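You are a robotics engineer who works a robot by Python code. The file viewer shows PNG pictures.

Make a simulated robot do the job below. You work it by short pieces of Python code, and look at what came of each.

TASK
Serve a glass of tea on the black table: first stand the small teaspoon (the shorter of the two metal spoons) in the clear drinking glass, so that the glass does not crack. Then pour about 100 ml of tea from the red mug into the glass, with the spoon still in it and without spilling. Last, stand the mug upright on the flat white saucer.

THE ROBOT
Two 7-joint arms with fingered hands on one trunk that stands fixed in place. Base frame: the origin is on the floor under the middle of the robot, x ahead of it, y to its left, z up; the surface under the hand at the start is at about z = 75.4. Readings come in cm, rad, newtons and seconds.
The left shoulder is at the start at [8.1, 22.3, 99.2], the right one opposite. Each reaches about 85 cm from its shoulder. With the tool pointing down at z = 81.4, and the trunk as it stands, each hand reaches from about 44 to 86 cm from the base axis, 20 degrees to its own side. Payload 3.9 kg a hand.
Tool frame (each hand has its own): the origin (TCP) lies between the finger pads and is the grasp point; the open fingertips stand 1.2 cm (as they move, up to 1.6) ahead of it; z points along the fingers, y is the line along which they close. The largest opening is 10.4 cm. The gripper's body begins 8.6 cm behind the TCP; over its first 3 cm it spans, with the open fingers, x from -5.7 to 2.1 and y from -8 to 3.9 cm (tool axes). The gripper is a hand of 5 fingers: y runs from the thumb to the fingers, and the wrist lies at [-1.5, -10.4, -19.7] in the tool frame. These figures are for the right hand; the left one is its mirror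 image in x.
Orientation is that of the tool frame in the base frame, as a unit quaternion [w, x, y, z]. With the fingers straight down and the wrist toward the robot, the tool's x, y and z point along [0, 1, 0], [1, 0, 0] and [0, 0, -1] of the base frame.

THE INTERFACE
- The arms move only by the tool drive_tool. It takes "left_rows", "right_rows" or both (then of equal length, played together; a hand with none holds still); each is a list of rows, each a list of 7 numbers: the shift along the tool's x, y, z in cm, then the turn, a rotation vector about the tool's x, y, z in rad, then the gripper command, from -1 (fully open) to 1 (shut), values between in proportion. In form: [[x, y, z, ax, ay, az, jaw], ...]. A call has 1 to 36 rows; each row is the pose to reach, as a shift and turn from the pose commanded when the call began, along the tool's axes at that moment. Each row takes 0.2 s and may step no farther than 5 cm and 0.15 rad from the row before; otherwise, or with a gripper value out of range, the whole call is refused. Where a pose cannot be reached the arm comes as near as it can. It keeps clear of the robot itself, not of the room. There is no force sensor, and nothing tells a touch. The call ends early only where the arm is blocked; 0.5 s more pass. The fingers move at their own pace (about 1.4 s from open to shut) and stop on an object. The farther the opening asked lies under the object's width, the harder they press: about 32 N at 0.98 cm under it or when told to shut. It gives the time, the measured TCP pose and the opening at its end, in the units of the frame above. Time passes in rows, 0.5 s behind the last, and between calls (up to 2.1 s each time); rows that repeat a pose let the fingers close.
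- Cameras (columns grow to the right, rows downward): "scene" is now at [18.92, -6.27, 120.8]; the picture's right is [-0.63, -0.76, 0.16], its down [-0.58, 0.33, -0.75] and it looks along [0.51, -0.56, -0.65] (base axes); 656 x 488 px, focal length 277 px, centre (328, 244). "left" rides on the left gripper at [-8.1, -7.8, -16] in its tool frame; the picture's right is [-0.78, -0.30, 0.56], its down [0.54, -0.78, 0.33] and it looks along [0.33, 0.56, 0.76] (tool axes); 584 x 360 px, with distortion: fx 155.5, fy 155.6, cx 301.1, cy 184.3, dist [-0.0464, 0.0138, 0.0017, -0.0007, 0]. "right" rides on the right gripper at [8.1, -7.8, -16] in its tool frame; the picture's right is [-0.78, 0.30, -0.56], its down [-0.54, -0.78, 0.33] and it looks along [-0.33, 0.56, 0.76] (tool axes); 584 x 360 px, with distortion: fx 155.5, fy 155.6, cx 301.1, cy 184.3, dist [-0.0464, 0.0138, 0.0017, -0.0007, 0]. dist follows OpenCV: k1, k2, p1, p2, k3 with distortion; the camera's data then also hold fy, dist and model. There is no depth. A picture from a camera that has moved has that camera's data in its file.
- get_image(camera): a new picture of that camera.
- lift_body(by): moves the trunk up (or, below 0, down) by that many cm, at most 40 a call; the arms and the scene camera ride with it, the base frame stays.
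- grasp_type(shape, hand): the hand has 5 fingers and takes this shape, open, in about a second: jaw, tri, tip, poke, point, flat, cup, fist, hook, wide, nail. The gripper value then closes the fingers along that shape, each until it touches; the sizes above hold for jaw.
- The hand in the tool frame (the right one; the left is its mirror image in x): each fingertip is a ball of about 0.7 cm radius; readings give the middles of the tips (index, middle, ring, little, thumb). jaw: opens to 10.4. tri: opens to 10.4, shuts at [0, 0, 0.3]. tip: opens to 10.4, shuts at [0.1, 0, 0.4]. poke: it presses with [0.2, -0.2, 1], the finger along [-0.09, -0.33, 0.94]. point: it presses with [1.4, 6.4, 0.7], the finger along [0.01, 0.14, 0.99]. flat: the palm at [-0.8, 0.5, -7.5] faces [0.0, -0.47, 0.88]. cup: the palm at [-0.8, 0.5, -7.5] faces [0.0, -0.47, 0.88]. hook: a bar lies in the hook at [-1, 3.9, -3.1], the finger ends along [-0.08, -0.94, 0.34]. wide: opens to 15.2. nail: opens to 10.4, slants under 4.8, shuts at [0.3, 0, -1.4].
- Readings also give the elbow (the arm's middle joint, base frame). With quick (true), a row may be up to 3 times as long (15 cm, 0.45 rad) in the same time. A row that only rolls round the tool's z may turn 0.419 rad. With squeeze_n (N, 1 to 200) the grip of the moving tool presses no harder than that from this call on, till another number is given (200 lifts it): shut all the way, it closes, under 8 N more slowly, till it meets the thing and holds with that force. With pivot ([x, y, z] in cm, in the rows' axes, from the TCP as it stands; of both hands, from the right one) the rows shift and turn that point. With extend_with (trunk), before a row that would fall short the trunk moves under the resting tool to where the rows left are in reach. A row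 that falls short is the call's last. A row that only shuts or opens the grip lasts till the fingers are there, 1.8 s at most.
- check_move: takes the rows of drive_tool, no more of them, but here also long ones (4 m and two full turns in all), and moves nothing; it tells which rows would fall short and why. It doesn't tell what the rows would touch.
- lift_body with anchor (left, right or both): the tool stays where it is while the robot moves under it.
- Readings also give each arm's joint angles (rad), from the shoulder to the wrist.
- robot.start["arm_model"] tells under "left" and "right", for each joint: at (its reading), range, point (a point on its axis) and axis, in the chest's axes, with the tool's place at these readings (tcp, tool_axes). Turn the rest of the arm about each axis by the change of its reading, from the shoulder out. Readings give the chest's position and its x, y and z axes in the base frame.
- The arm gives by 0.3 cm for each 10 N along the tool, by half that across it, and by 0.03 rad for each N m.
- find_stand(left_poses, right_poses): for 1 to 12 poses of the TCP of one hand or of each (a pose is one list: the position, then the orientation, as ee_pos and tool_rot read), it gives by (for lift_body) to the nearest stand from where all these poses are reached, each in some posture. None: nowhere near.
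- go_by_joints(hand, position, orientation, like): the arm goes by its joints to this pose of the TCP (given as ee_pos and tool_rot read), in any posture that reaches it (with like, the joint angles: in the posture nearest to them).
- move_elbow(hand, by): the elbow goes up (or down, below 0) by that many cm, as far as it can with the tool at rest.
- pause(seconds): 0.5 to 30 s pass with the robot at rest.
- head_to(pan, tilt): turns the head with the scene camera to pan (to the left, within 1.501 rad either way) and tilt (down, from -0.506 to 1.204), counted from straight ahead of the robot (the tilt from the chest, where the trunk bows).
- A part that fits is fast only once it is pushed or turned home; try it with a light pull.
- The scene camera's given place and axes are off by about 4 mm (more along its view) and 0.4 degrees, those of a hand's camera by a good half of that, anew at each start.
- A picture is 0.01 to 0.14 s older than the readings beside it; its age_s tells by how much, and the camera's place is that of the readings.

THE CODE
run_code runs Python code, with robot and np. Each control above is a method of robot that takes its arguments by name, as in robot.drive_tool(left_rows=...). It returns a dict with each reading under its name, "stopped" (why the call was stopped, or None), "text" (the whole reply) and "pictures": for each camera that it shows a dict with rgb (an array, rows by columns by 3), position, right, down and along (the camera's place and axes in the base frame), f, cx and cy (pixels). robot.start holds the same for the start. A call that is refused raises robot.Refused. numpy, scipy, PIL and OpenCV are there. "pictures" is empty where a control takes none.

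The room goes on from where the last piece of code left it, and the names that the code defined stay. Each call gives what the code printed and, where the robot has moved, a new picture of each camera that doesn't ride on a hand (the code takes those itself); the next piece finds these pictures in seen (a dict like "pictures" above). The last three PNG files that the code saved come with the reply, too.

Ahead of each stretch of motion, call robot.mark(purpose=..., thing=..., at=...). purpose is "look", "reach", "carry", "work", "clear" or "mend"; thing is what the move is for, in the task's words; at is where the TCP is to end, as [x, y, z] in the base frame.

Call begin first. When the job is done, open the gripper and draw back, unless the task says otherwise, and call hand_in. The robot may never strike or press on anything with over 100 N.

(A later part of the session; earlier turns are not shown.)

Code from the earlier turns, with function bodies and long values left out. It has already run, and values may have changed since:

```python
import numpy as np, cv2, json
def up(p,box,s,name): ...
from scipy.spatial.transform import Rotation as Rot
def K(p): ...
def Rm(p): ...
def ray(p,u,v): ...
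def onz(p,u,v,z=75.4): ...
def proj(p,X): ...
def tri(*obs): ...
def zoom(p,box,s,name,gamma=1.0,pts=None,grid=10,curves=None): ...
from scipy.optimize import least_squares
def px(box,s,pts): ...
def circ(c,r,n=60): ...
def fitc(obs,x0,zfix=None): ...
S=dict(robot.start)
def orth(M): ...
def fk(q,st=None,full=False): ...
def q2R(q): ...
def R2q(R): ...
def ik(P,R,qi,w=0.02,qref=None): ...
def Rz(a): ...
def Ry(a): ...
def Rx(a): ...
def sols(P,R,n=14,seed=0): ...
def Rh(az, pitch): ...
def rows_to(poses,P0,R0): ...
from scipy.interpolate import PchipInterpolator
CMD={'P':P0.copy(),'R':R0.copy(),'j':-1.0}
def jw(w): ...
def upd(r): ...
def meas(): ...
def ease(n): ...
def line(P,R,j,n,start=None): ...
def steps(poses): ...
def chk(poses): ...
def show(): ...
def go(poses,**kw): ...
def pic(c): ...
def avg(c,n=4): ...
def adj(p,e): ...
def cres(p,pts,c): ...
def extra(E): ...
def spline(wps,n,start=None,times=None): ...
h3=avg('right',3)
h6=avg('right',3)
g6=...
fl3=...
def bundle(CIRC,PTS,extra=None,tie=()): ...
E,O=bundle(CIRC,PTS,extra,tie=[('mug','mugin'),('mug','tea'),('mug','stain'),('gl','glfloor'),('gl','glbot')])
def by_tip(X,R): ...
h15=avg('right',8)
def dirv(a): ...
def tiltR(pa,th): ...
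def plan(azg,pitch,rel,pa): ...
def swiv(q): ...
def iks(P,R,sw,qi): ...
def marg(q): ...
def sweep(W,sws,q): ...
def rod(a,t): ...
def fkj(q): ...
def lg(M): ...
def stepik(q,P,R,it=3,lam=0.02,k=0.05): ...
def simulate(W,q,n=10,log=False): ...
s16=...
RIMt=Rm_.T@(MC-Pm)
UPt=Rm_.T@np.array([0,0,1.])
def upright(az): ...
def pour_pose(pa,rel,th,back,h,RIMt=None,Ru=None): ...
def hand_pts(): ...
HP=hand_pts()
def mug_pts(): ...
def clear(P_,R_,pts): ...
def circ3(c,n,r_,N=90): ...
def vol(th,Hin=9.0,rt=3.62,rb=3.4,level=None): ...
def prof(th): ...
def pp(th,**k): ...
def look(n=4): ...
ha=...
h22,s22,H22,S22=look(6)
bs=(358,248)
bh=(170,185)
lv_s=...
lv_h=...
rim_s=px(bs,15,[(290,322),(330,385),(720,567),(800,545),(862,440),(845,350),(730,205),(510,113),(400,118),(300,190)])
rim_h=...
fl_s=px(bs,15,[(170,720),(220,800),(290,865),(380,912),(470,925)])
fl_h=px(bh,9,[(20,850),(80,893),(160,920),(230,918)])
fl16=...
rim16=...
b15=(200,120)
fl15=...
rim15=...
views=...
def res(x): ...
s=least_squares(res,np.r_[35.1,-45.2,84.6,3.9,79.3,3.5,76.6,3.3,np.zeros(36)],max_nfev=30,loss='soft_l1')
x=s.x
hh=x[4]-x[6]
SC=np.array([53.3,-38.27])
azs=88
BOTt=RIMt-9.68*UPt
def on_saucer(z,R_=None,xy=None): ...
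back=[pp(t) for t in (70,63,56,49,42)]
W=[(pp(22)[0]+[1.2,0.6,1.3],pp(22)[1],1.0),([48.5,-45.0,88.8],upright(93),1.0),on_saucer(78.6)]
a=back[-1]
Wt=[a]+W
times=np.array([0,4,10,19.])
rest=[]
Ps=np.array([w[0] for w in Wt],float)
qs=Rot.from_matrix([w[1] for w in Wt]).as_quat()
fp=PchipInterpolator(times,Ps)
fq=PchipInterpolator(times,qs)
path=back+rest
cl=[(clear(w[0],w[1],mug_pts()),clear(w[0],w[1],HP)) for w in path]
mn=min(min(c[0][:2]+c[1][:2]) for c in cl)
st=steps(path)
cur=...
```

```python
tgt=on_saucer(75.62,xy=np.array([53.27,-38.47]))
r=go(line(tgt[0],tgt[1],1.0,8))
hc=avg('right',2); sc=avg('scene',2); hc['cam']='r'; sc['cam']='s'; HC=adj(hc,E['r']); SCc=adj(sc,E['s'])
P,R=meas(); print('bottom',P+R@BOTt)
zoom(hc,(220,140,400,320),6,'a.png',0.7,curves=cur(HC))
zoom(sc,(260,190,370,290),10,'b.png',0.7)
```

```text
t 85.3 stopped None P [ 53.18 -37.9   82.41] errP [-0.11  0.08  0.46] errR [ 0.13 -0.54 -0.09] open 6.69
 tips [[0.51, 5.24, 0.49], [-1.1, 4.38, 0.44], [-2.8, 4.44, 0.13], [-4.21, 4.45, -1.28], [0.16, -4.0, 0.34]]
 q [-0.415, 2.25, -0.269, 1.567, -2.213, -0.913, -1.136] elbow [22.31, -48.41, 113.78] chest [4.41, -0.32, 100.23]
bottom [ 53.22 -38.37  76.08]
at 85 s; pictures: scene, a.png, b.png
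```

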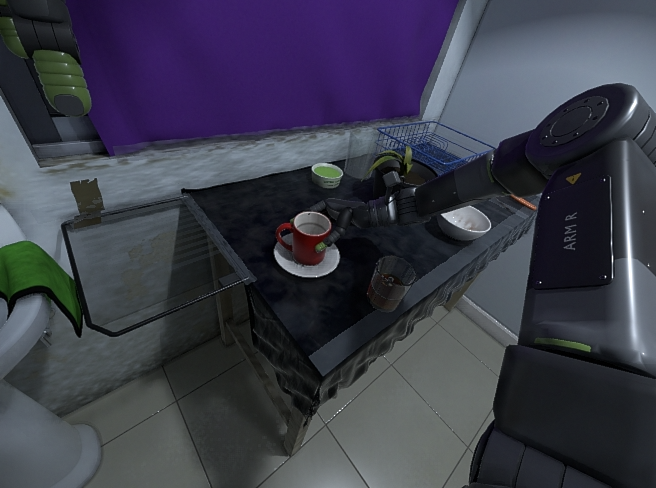

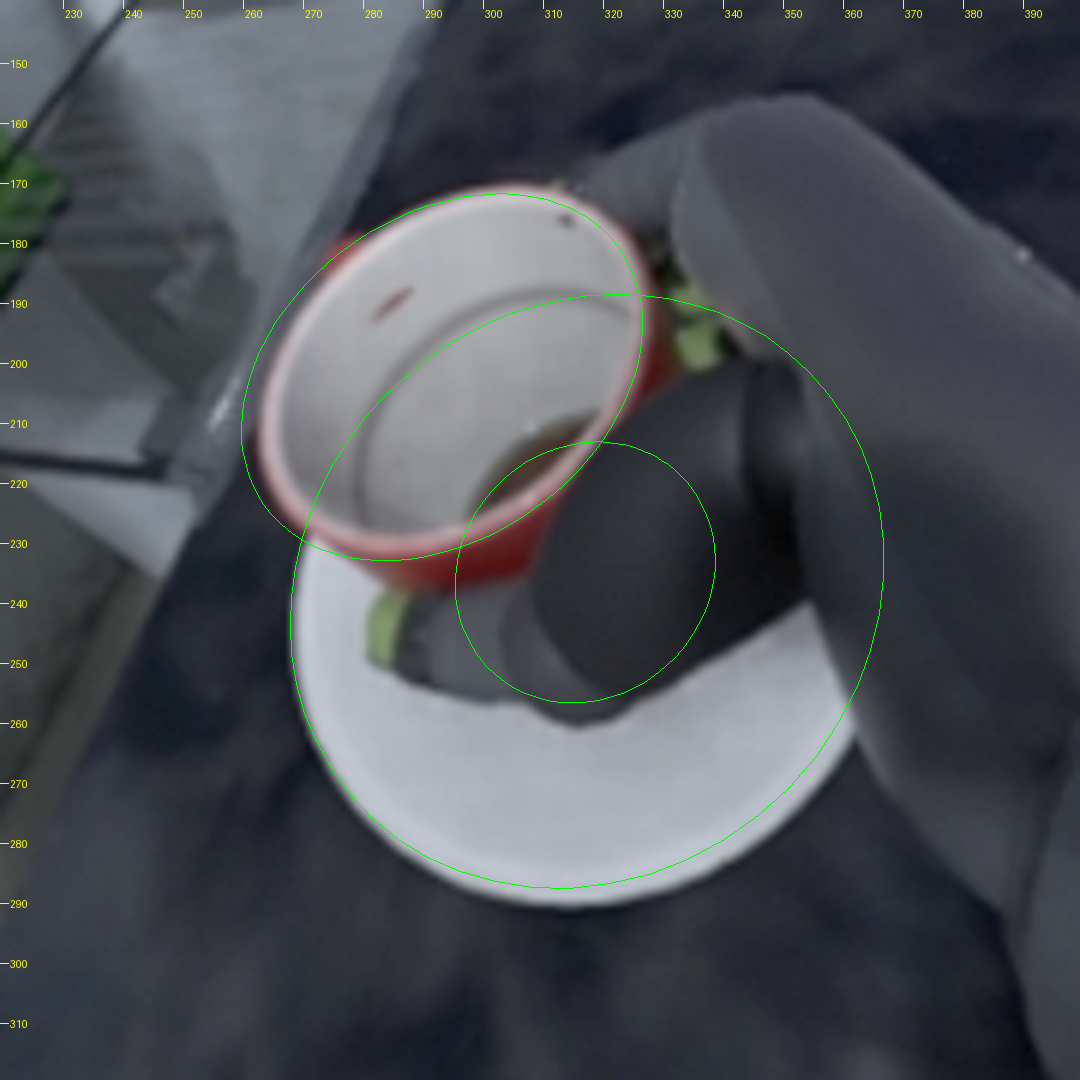

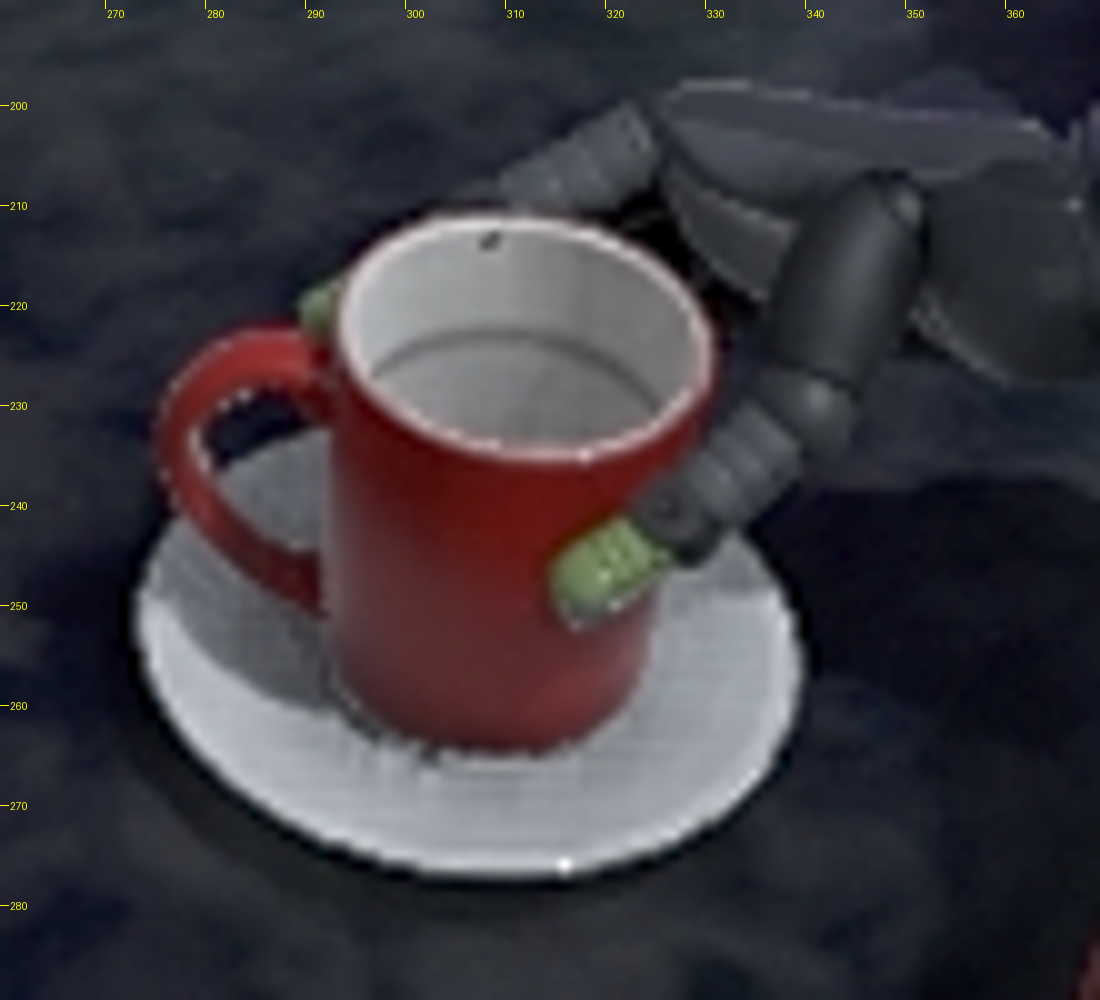

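```python
P_=CMD['P'].copy(); R_=CMD['R']
end=P_-9*R_[:,2]+[-1.5,-1.5,8]
robot.mark(purpose='clear',thing='red mug',at=[float(x) for x in end])
r=go([(P_+[0,0,0.15],R_,jw(8.2)),(P_+[0,0,0.25],R_,-1.0),(P_+[0,0,0.25],R_,-1.0)])
if S['right_opening']>9.0:
    path=spline([(P_+[0,0,0.25]-6.5*R_[:,2],R_,-1.0),(end,R_,-1.0)],12)
    r=chk(path)
    if 'every row' in r['text']: r=go(path)
hd_=avg('right',3); sd=avg('scene',4); hd_['cam']='r'; sd['cam']='s'; HD=adj(hd_,E['r']); SD=adj(sd,E['s'])
zoom(hd_,(0,0,584,360),2,'a.png',0.6,grid=50)
zoom(sd,(260,180,430,320),7,'b.png',0.55)
```

```text
t 87.2 stopped None P [ 53.2  -37.98  82.49] errP [-0.09  0.    0.29] errR [-0.05 -0.36 -0.08] open 9.55
 tips [[0.54, 5.75, 0.31], [-1.06, 5.93, 0.43], [-2.75, 5.96, -0.02], [-4.2, 5.68, -1.9], [0.01, -5.85, 0.14]]
 q [-0.412, 2.253, -0.271, 1.573, -2.215, -0.906, -1.136] elbow [21.92, -48.3, 113.84] chest [4.41, -0.18, 100.27]
steps (np.float64(1.6727232767606104), 0.0) every row is in reach
t 90.9 stopped None P [ 51.6  -47.02  94.87] errP [0.06 0.03 0.05] errR [-0.16 -0.32  0.03] open 9.52
 tips [[0.54, 5.75, 0.31], [-1.06, 5.93, 0.43], [-2.75, 5.96, -0.02], [-4.2, 5.68, -1.9], [0.01, -5.85, 0.14]]
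 q [-0.206, 2.342, -0.52, 1.295, -2.323, -1.26, -0.824] elbow [19.31, -46.41, 118.42] chest [4.37, -0.19, 100.31]
at 96 s; pictures: scene, a.png, b.png
```

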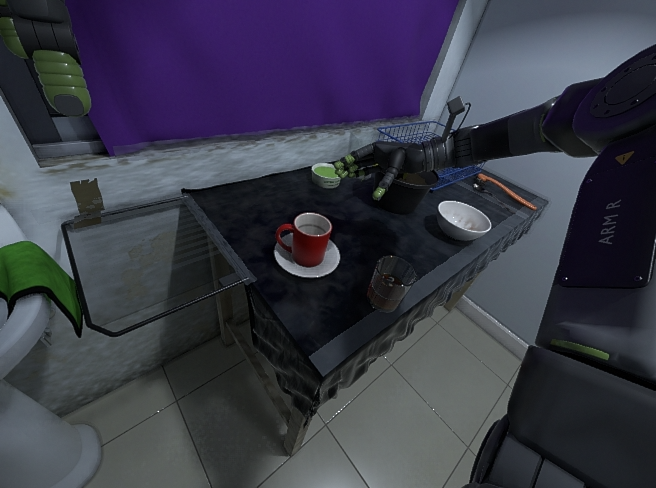

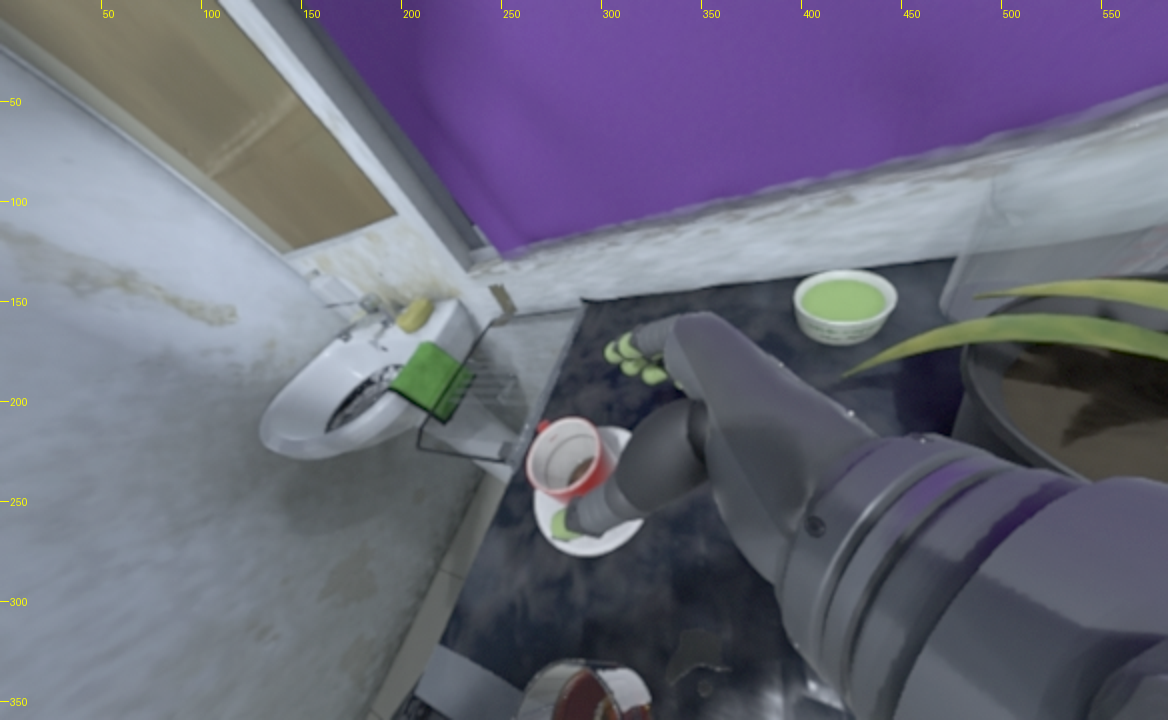

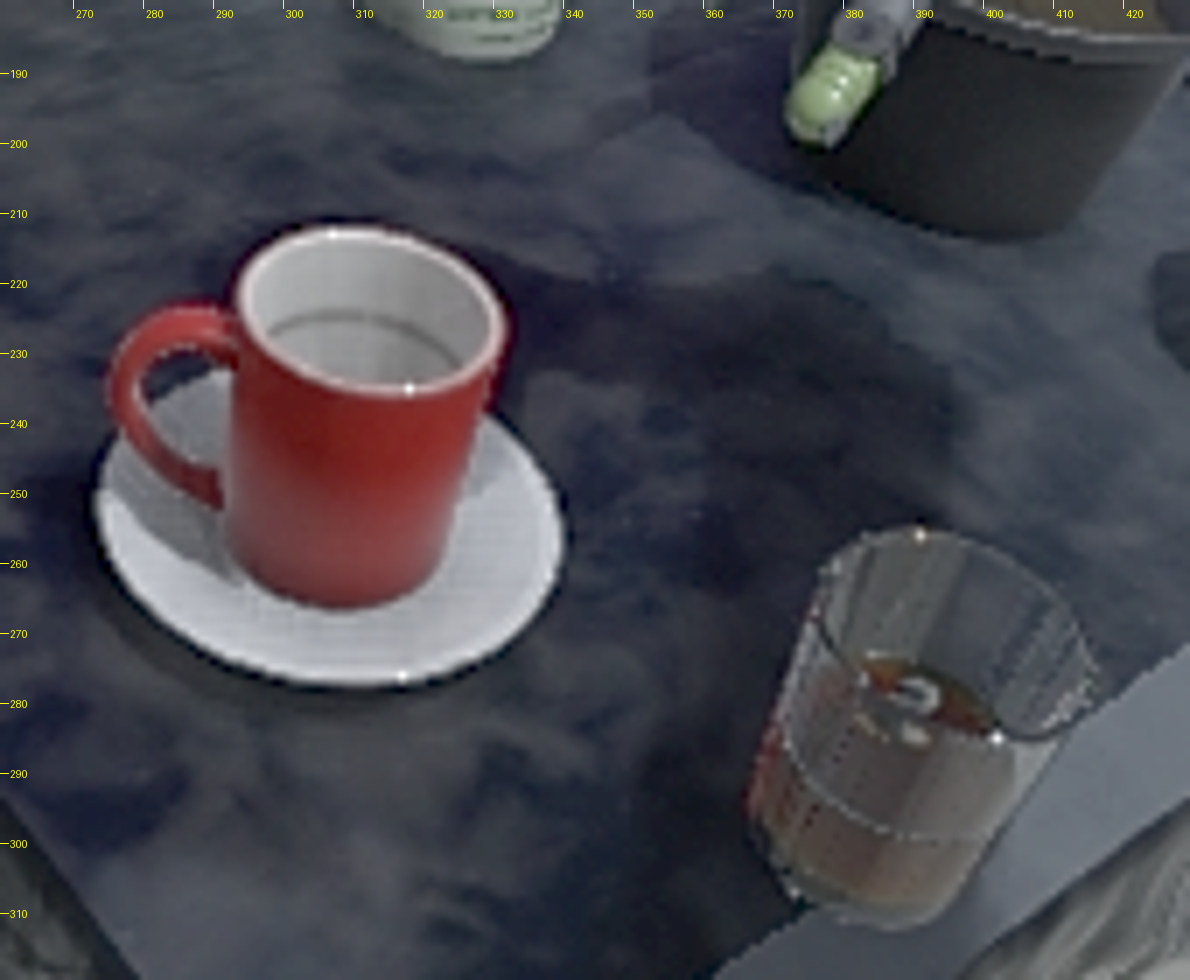

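```python
he=avg('right',3); se=avg('scene',3); le=avg('left',3); he['cam']='r'; se['cam']='s'; HE=adj(he,E['r']); SE=adj(se,E['s']); LE=adj(le,E['l'])
zoom(he,(250,300,390,360),8,'a.png',0.6)
mc=[53.25,-38.35]
zoom(se,(260,190,430,320),7,'b.png',0.6,curves=[proj(SE,circ(mc+[85.6],4.03)),proj(SE,circ([35.1,-45.24,79.67],3.5)),proj(SE,circ([35.1,-45.24,84.59],3.93))])
zoom(le,(400,90,584,240),6,'c.png',0.6,curves=[proj(LE,circ(mc+[85.6],4.03))])
pud=np.array([onz(HE,u,v,75.5)[:2] for u,v in [(342,315),(360,315),(361,328),(365,335),(348,333),(333,342),(333,332),(339,324)]])
print(pud,'area',0.5*abs(np.sum(pud[:,0]*np.roll(pud[:,1],1)-pud[:,1]*np.roll(pud[:,0],1))))
print('change',np.abs(se['rgb'][205:280,270:345].astype(float)-sd['rgb'][205:280,270:345]).mean())
```

```text
[[ 42.32 -50.31]
 [ 43.12 -53.26]
 [ 41.46 -53.5 ]
 [ 40.78 -54.14]
 [ 40.25 -51.54]
 [ 38.44 -49.3 ]
 [ 39.66 -49.12]
 [ 40.97 -49.96]] area 10.425596037115156
change 0.48017777777777776
at 102 s; pictures: a.png, b.png, c.png
```

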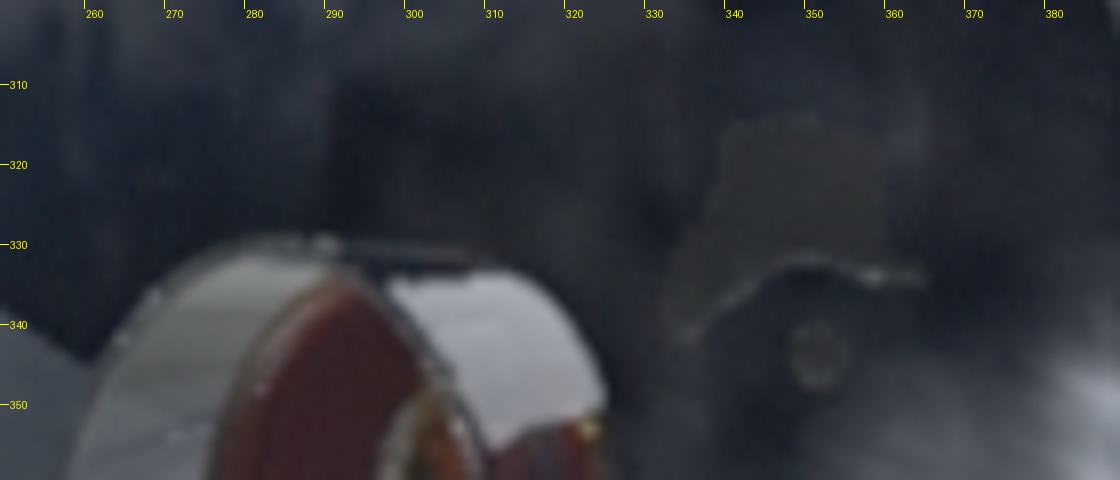

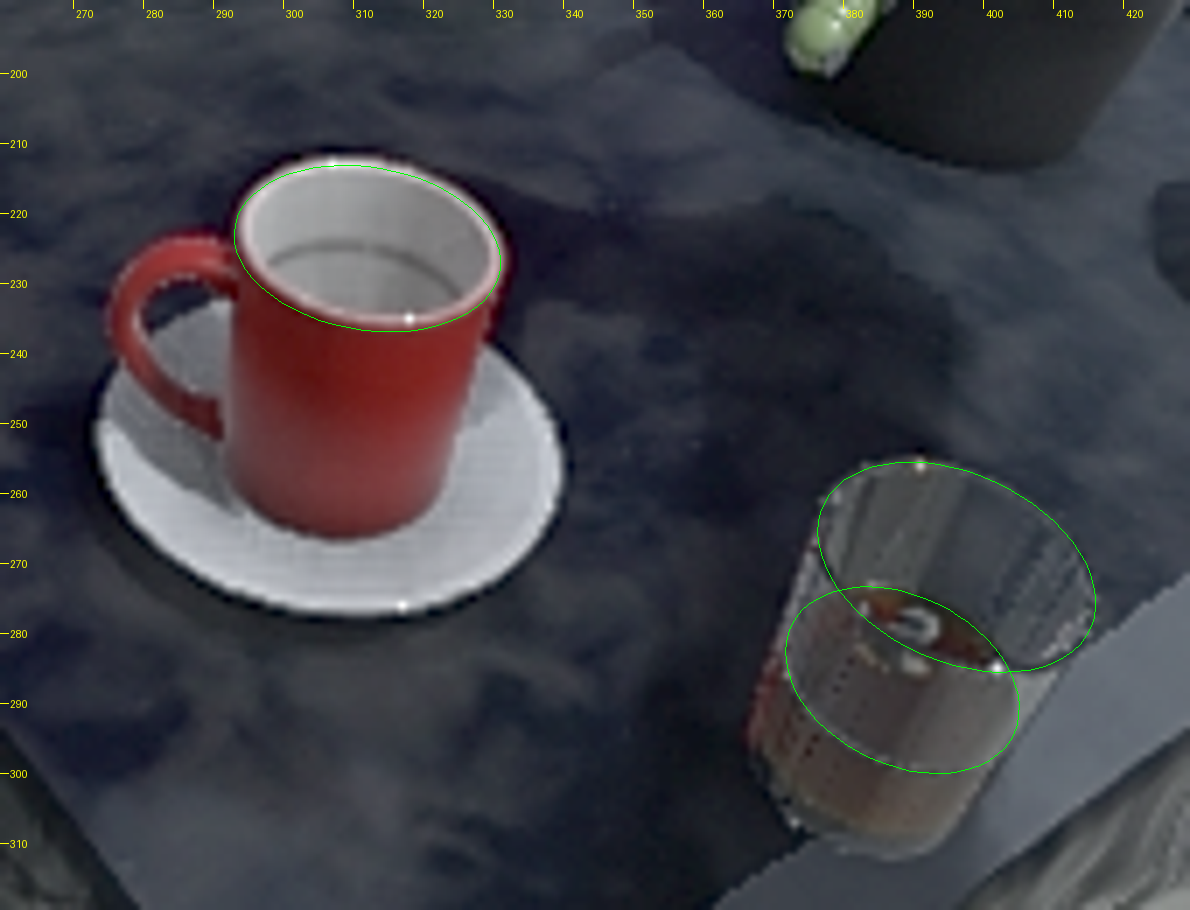

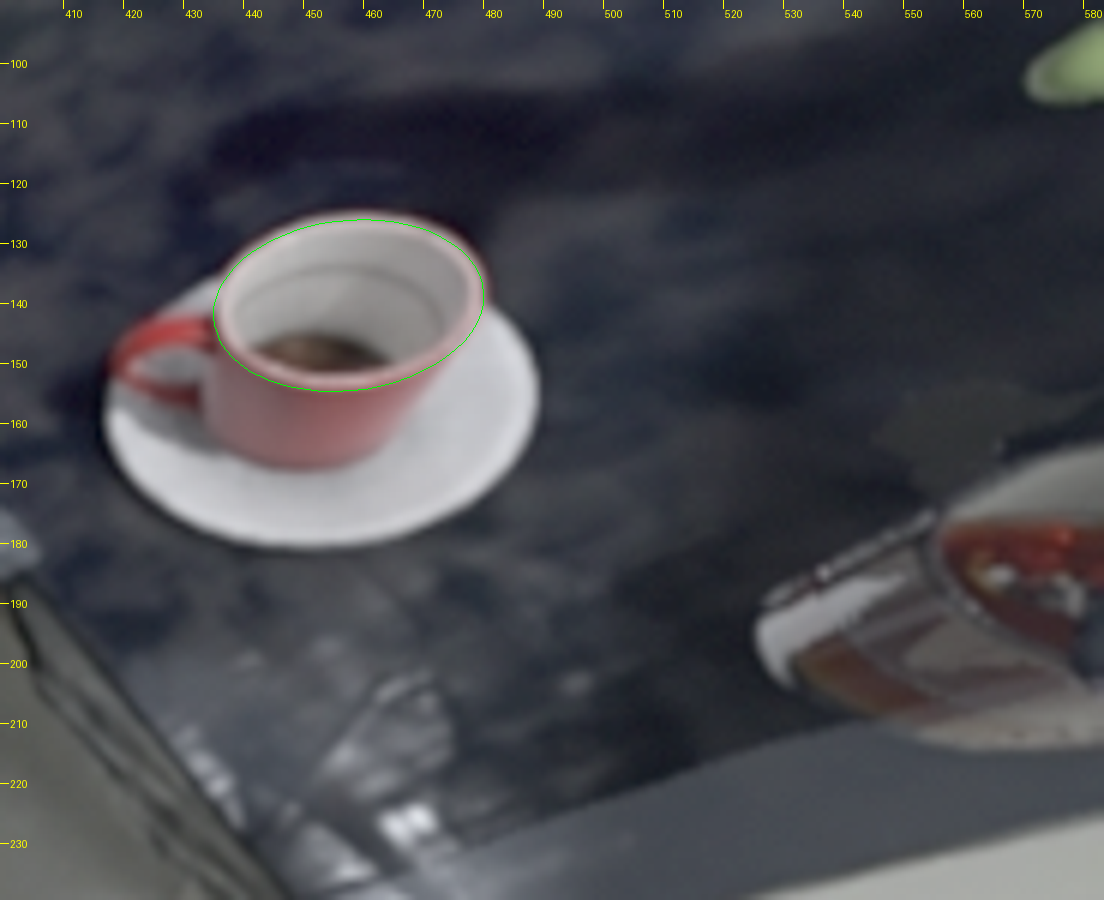

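Request:
hand_in()

```text
Handed in.
```

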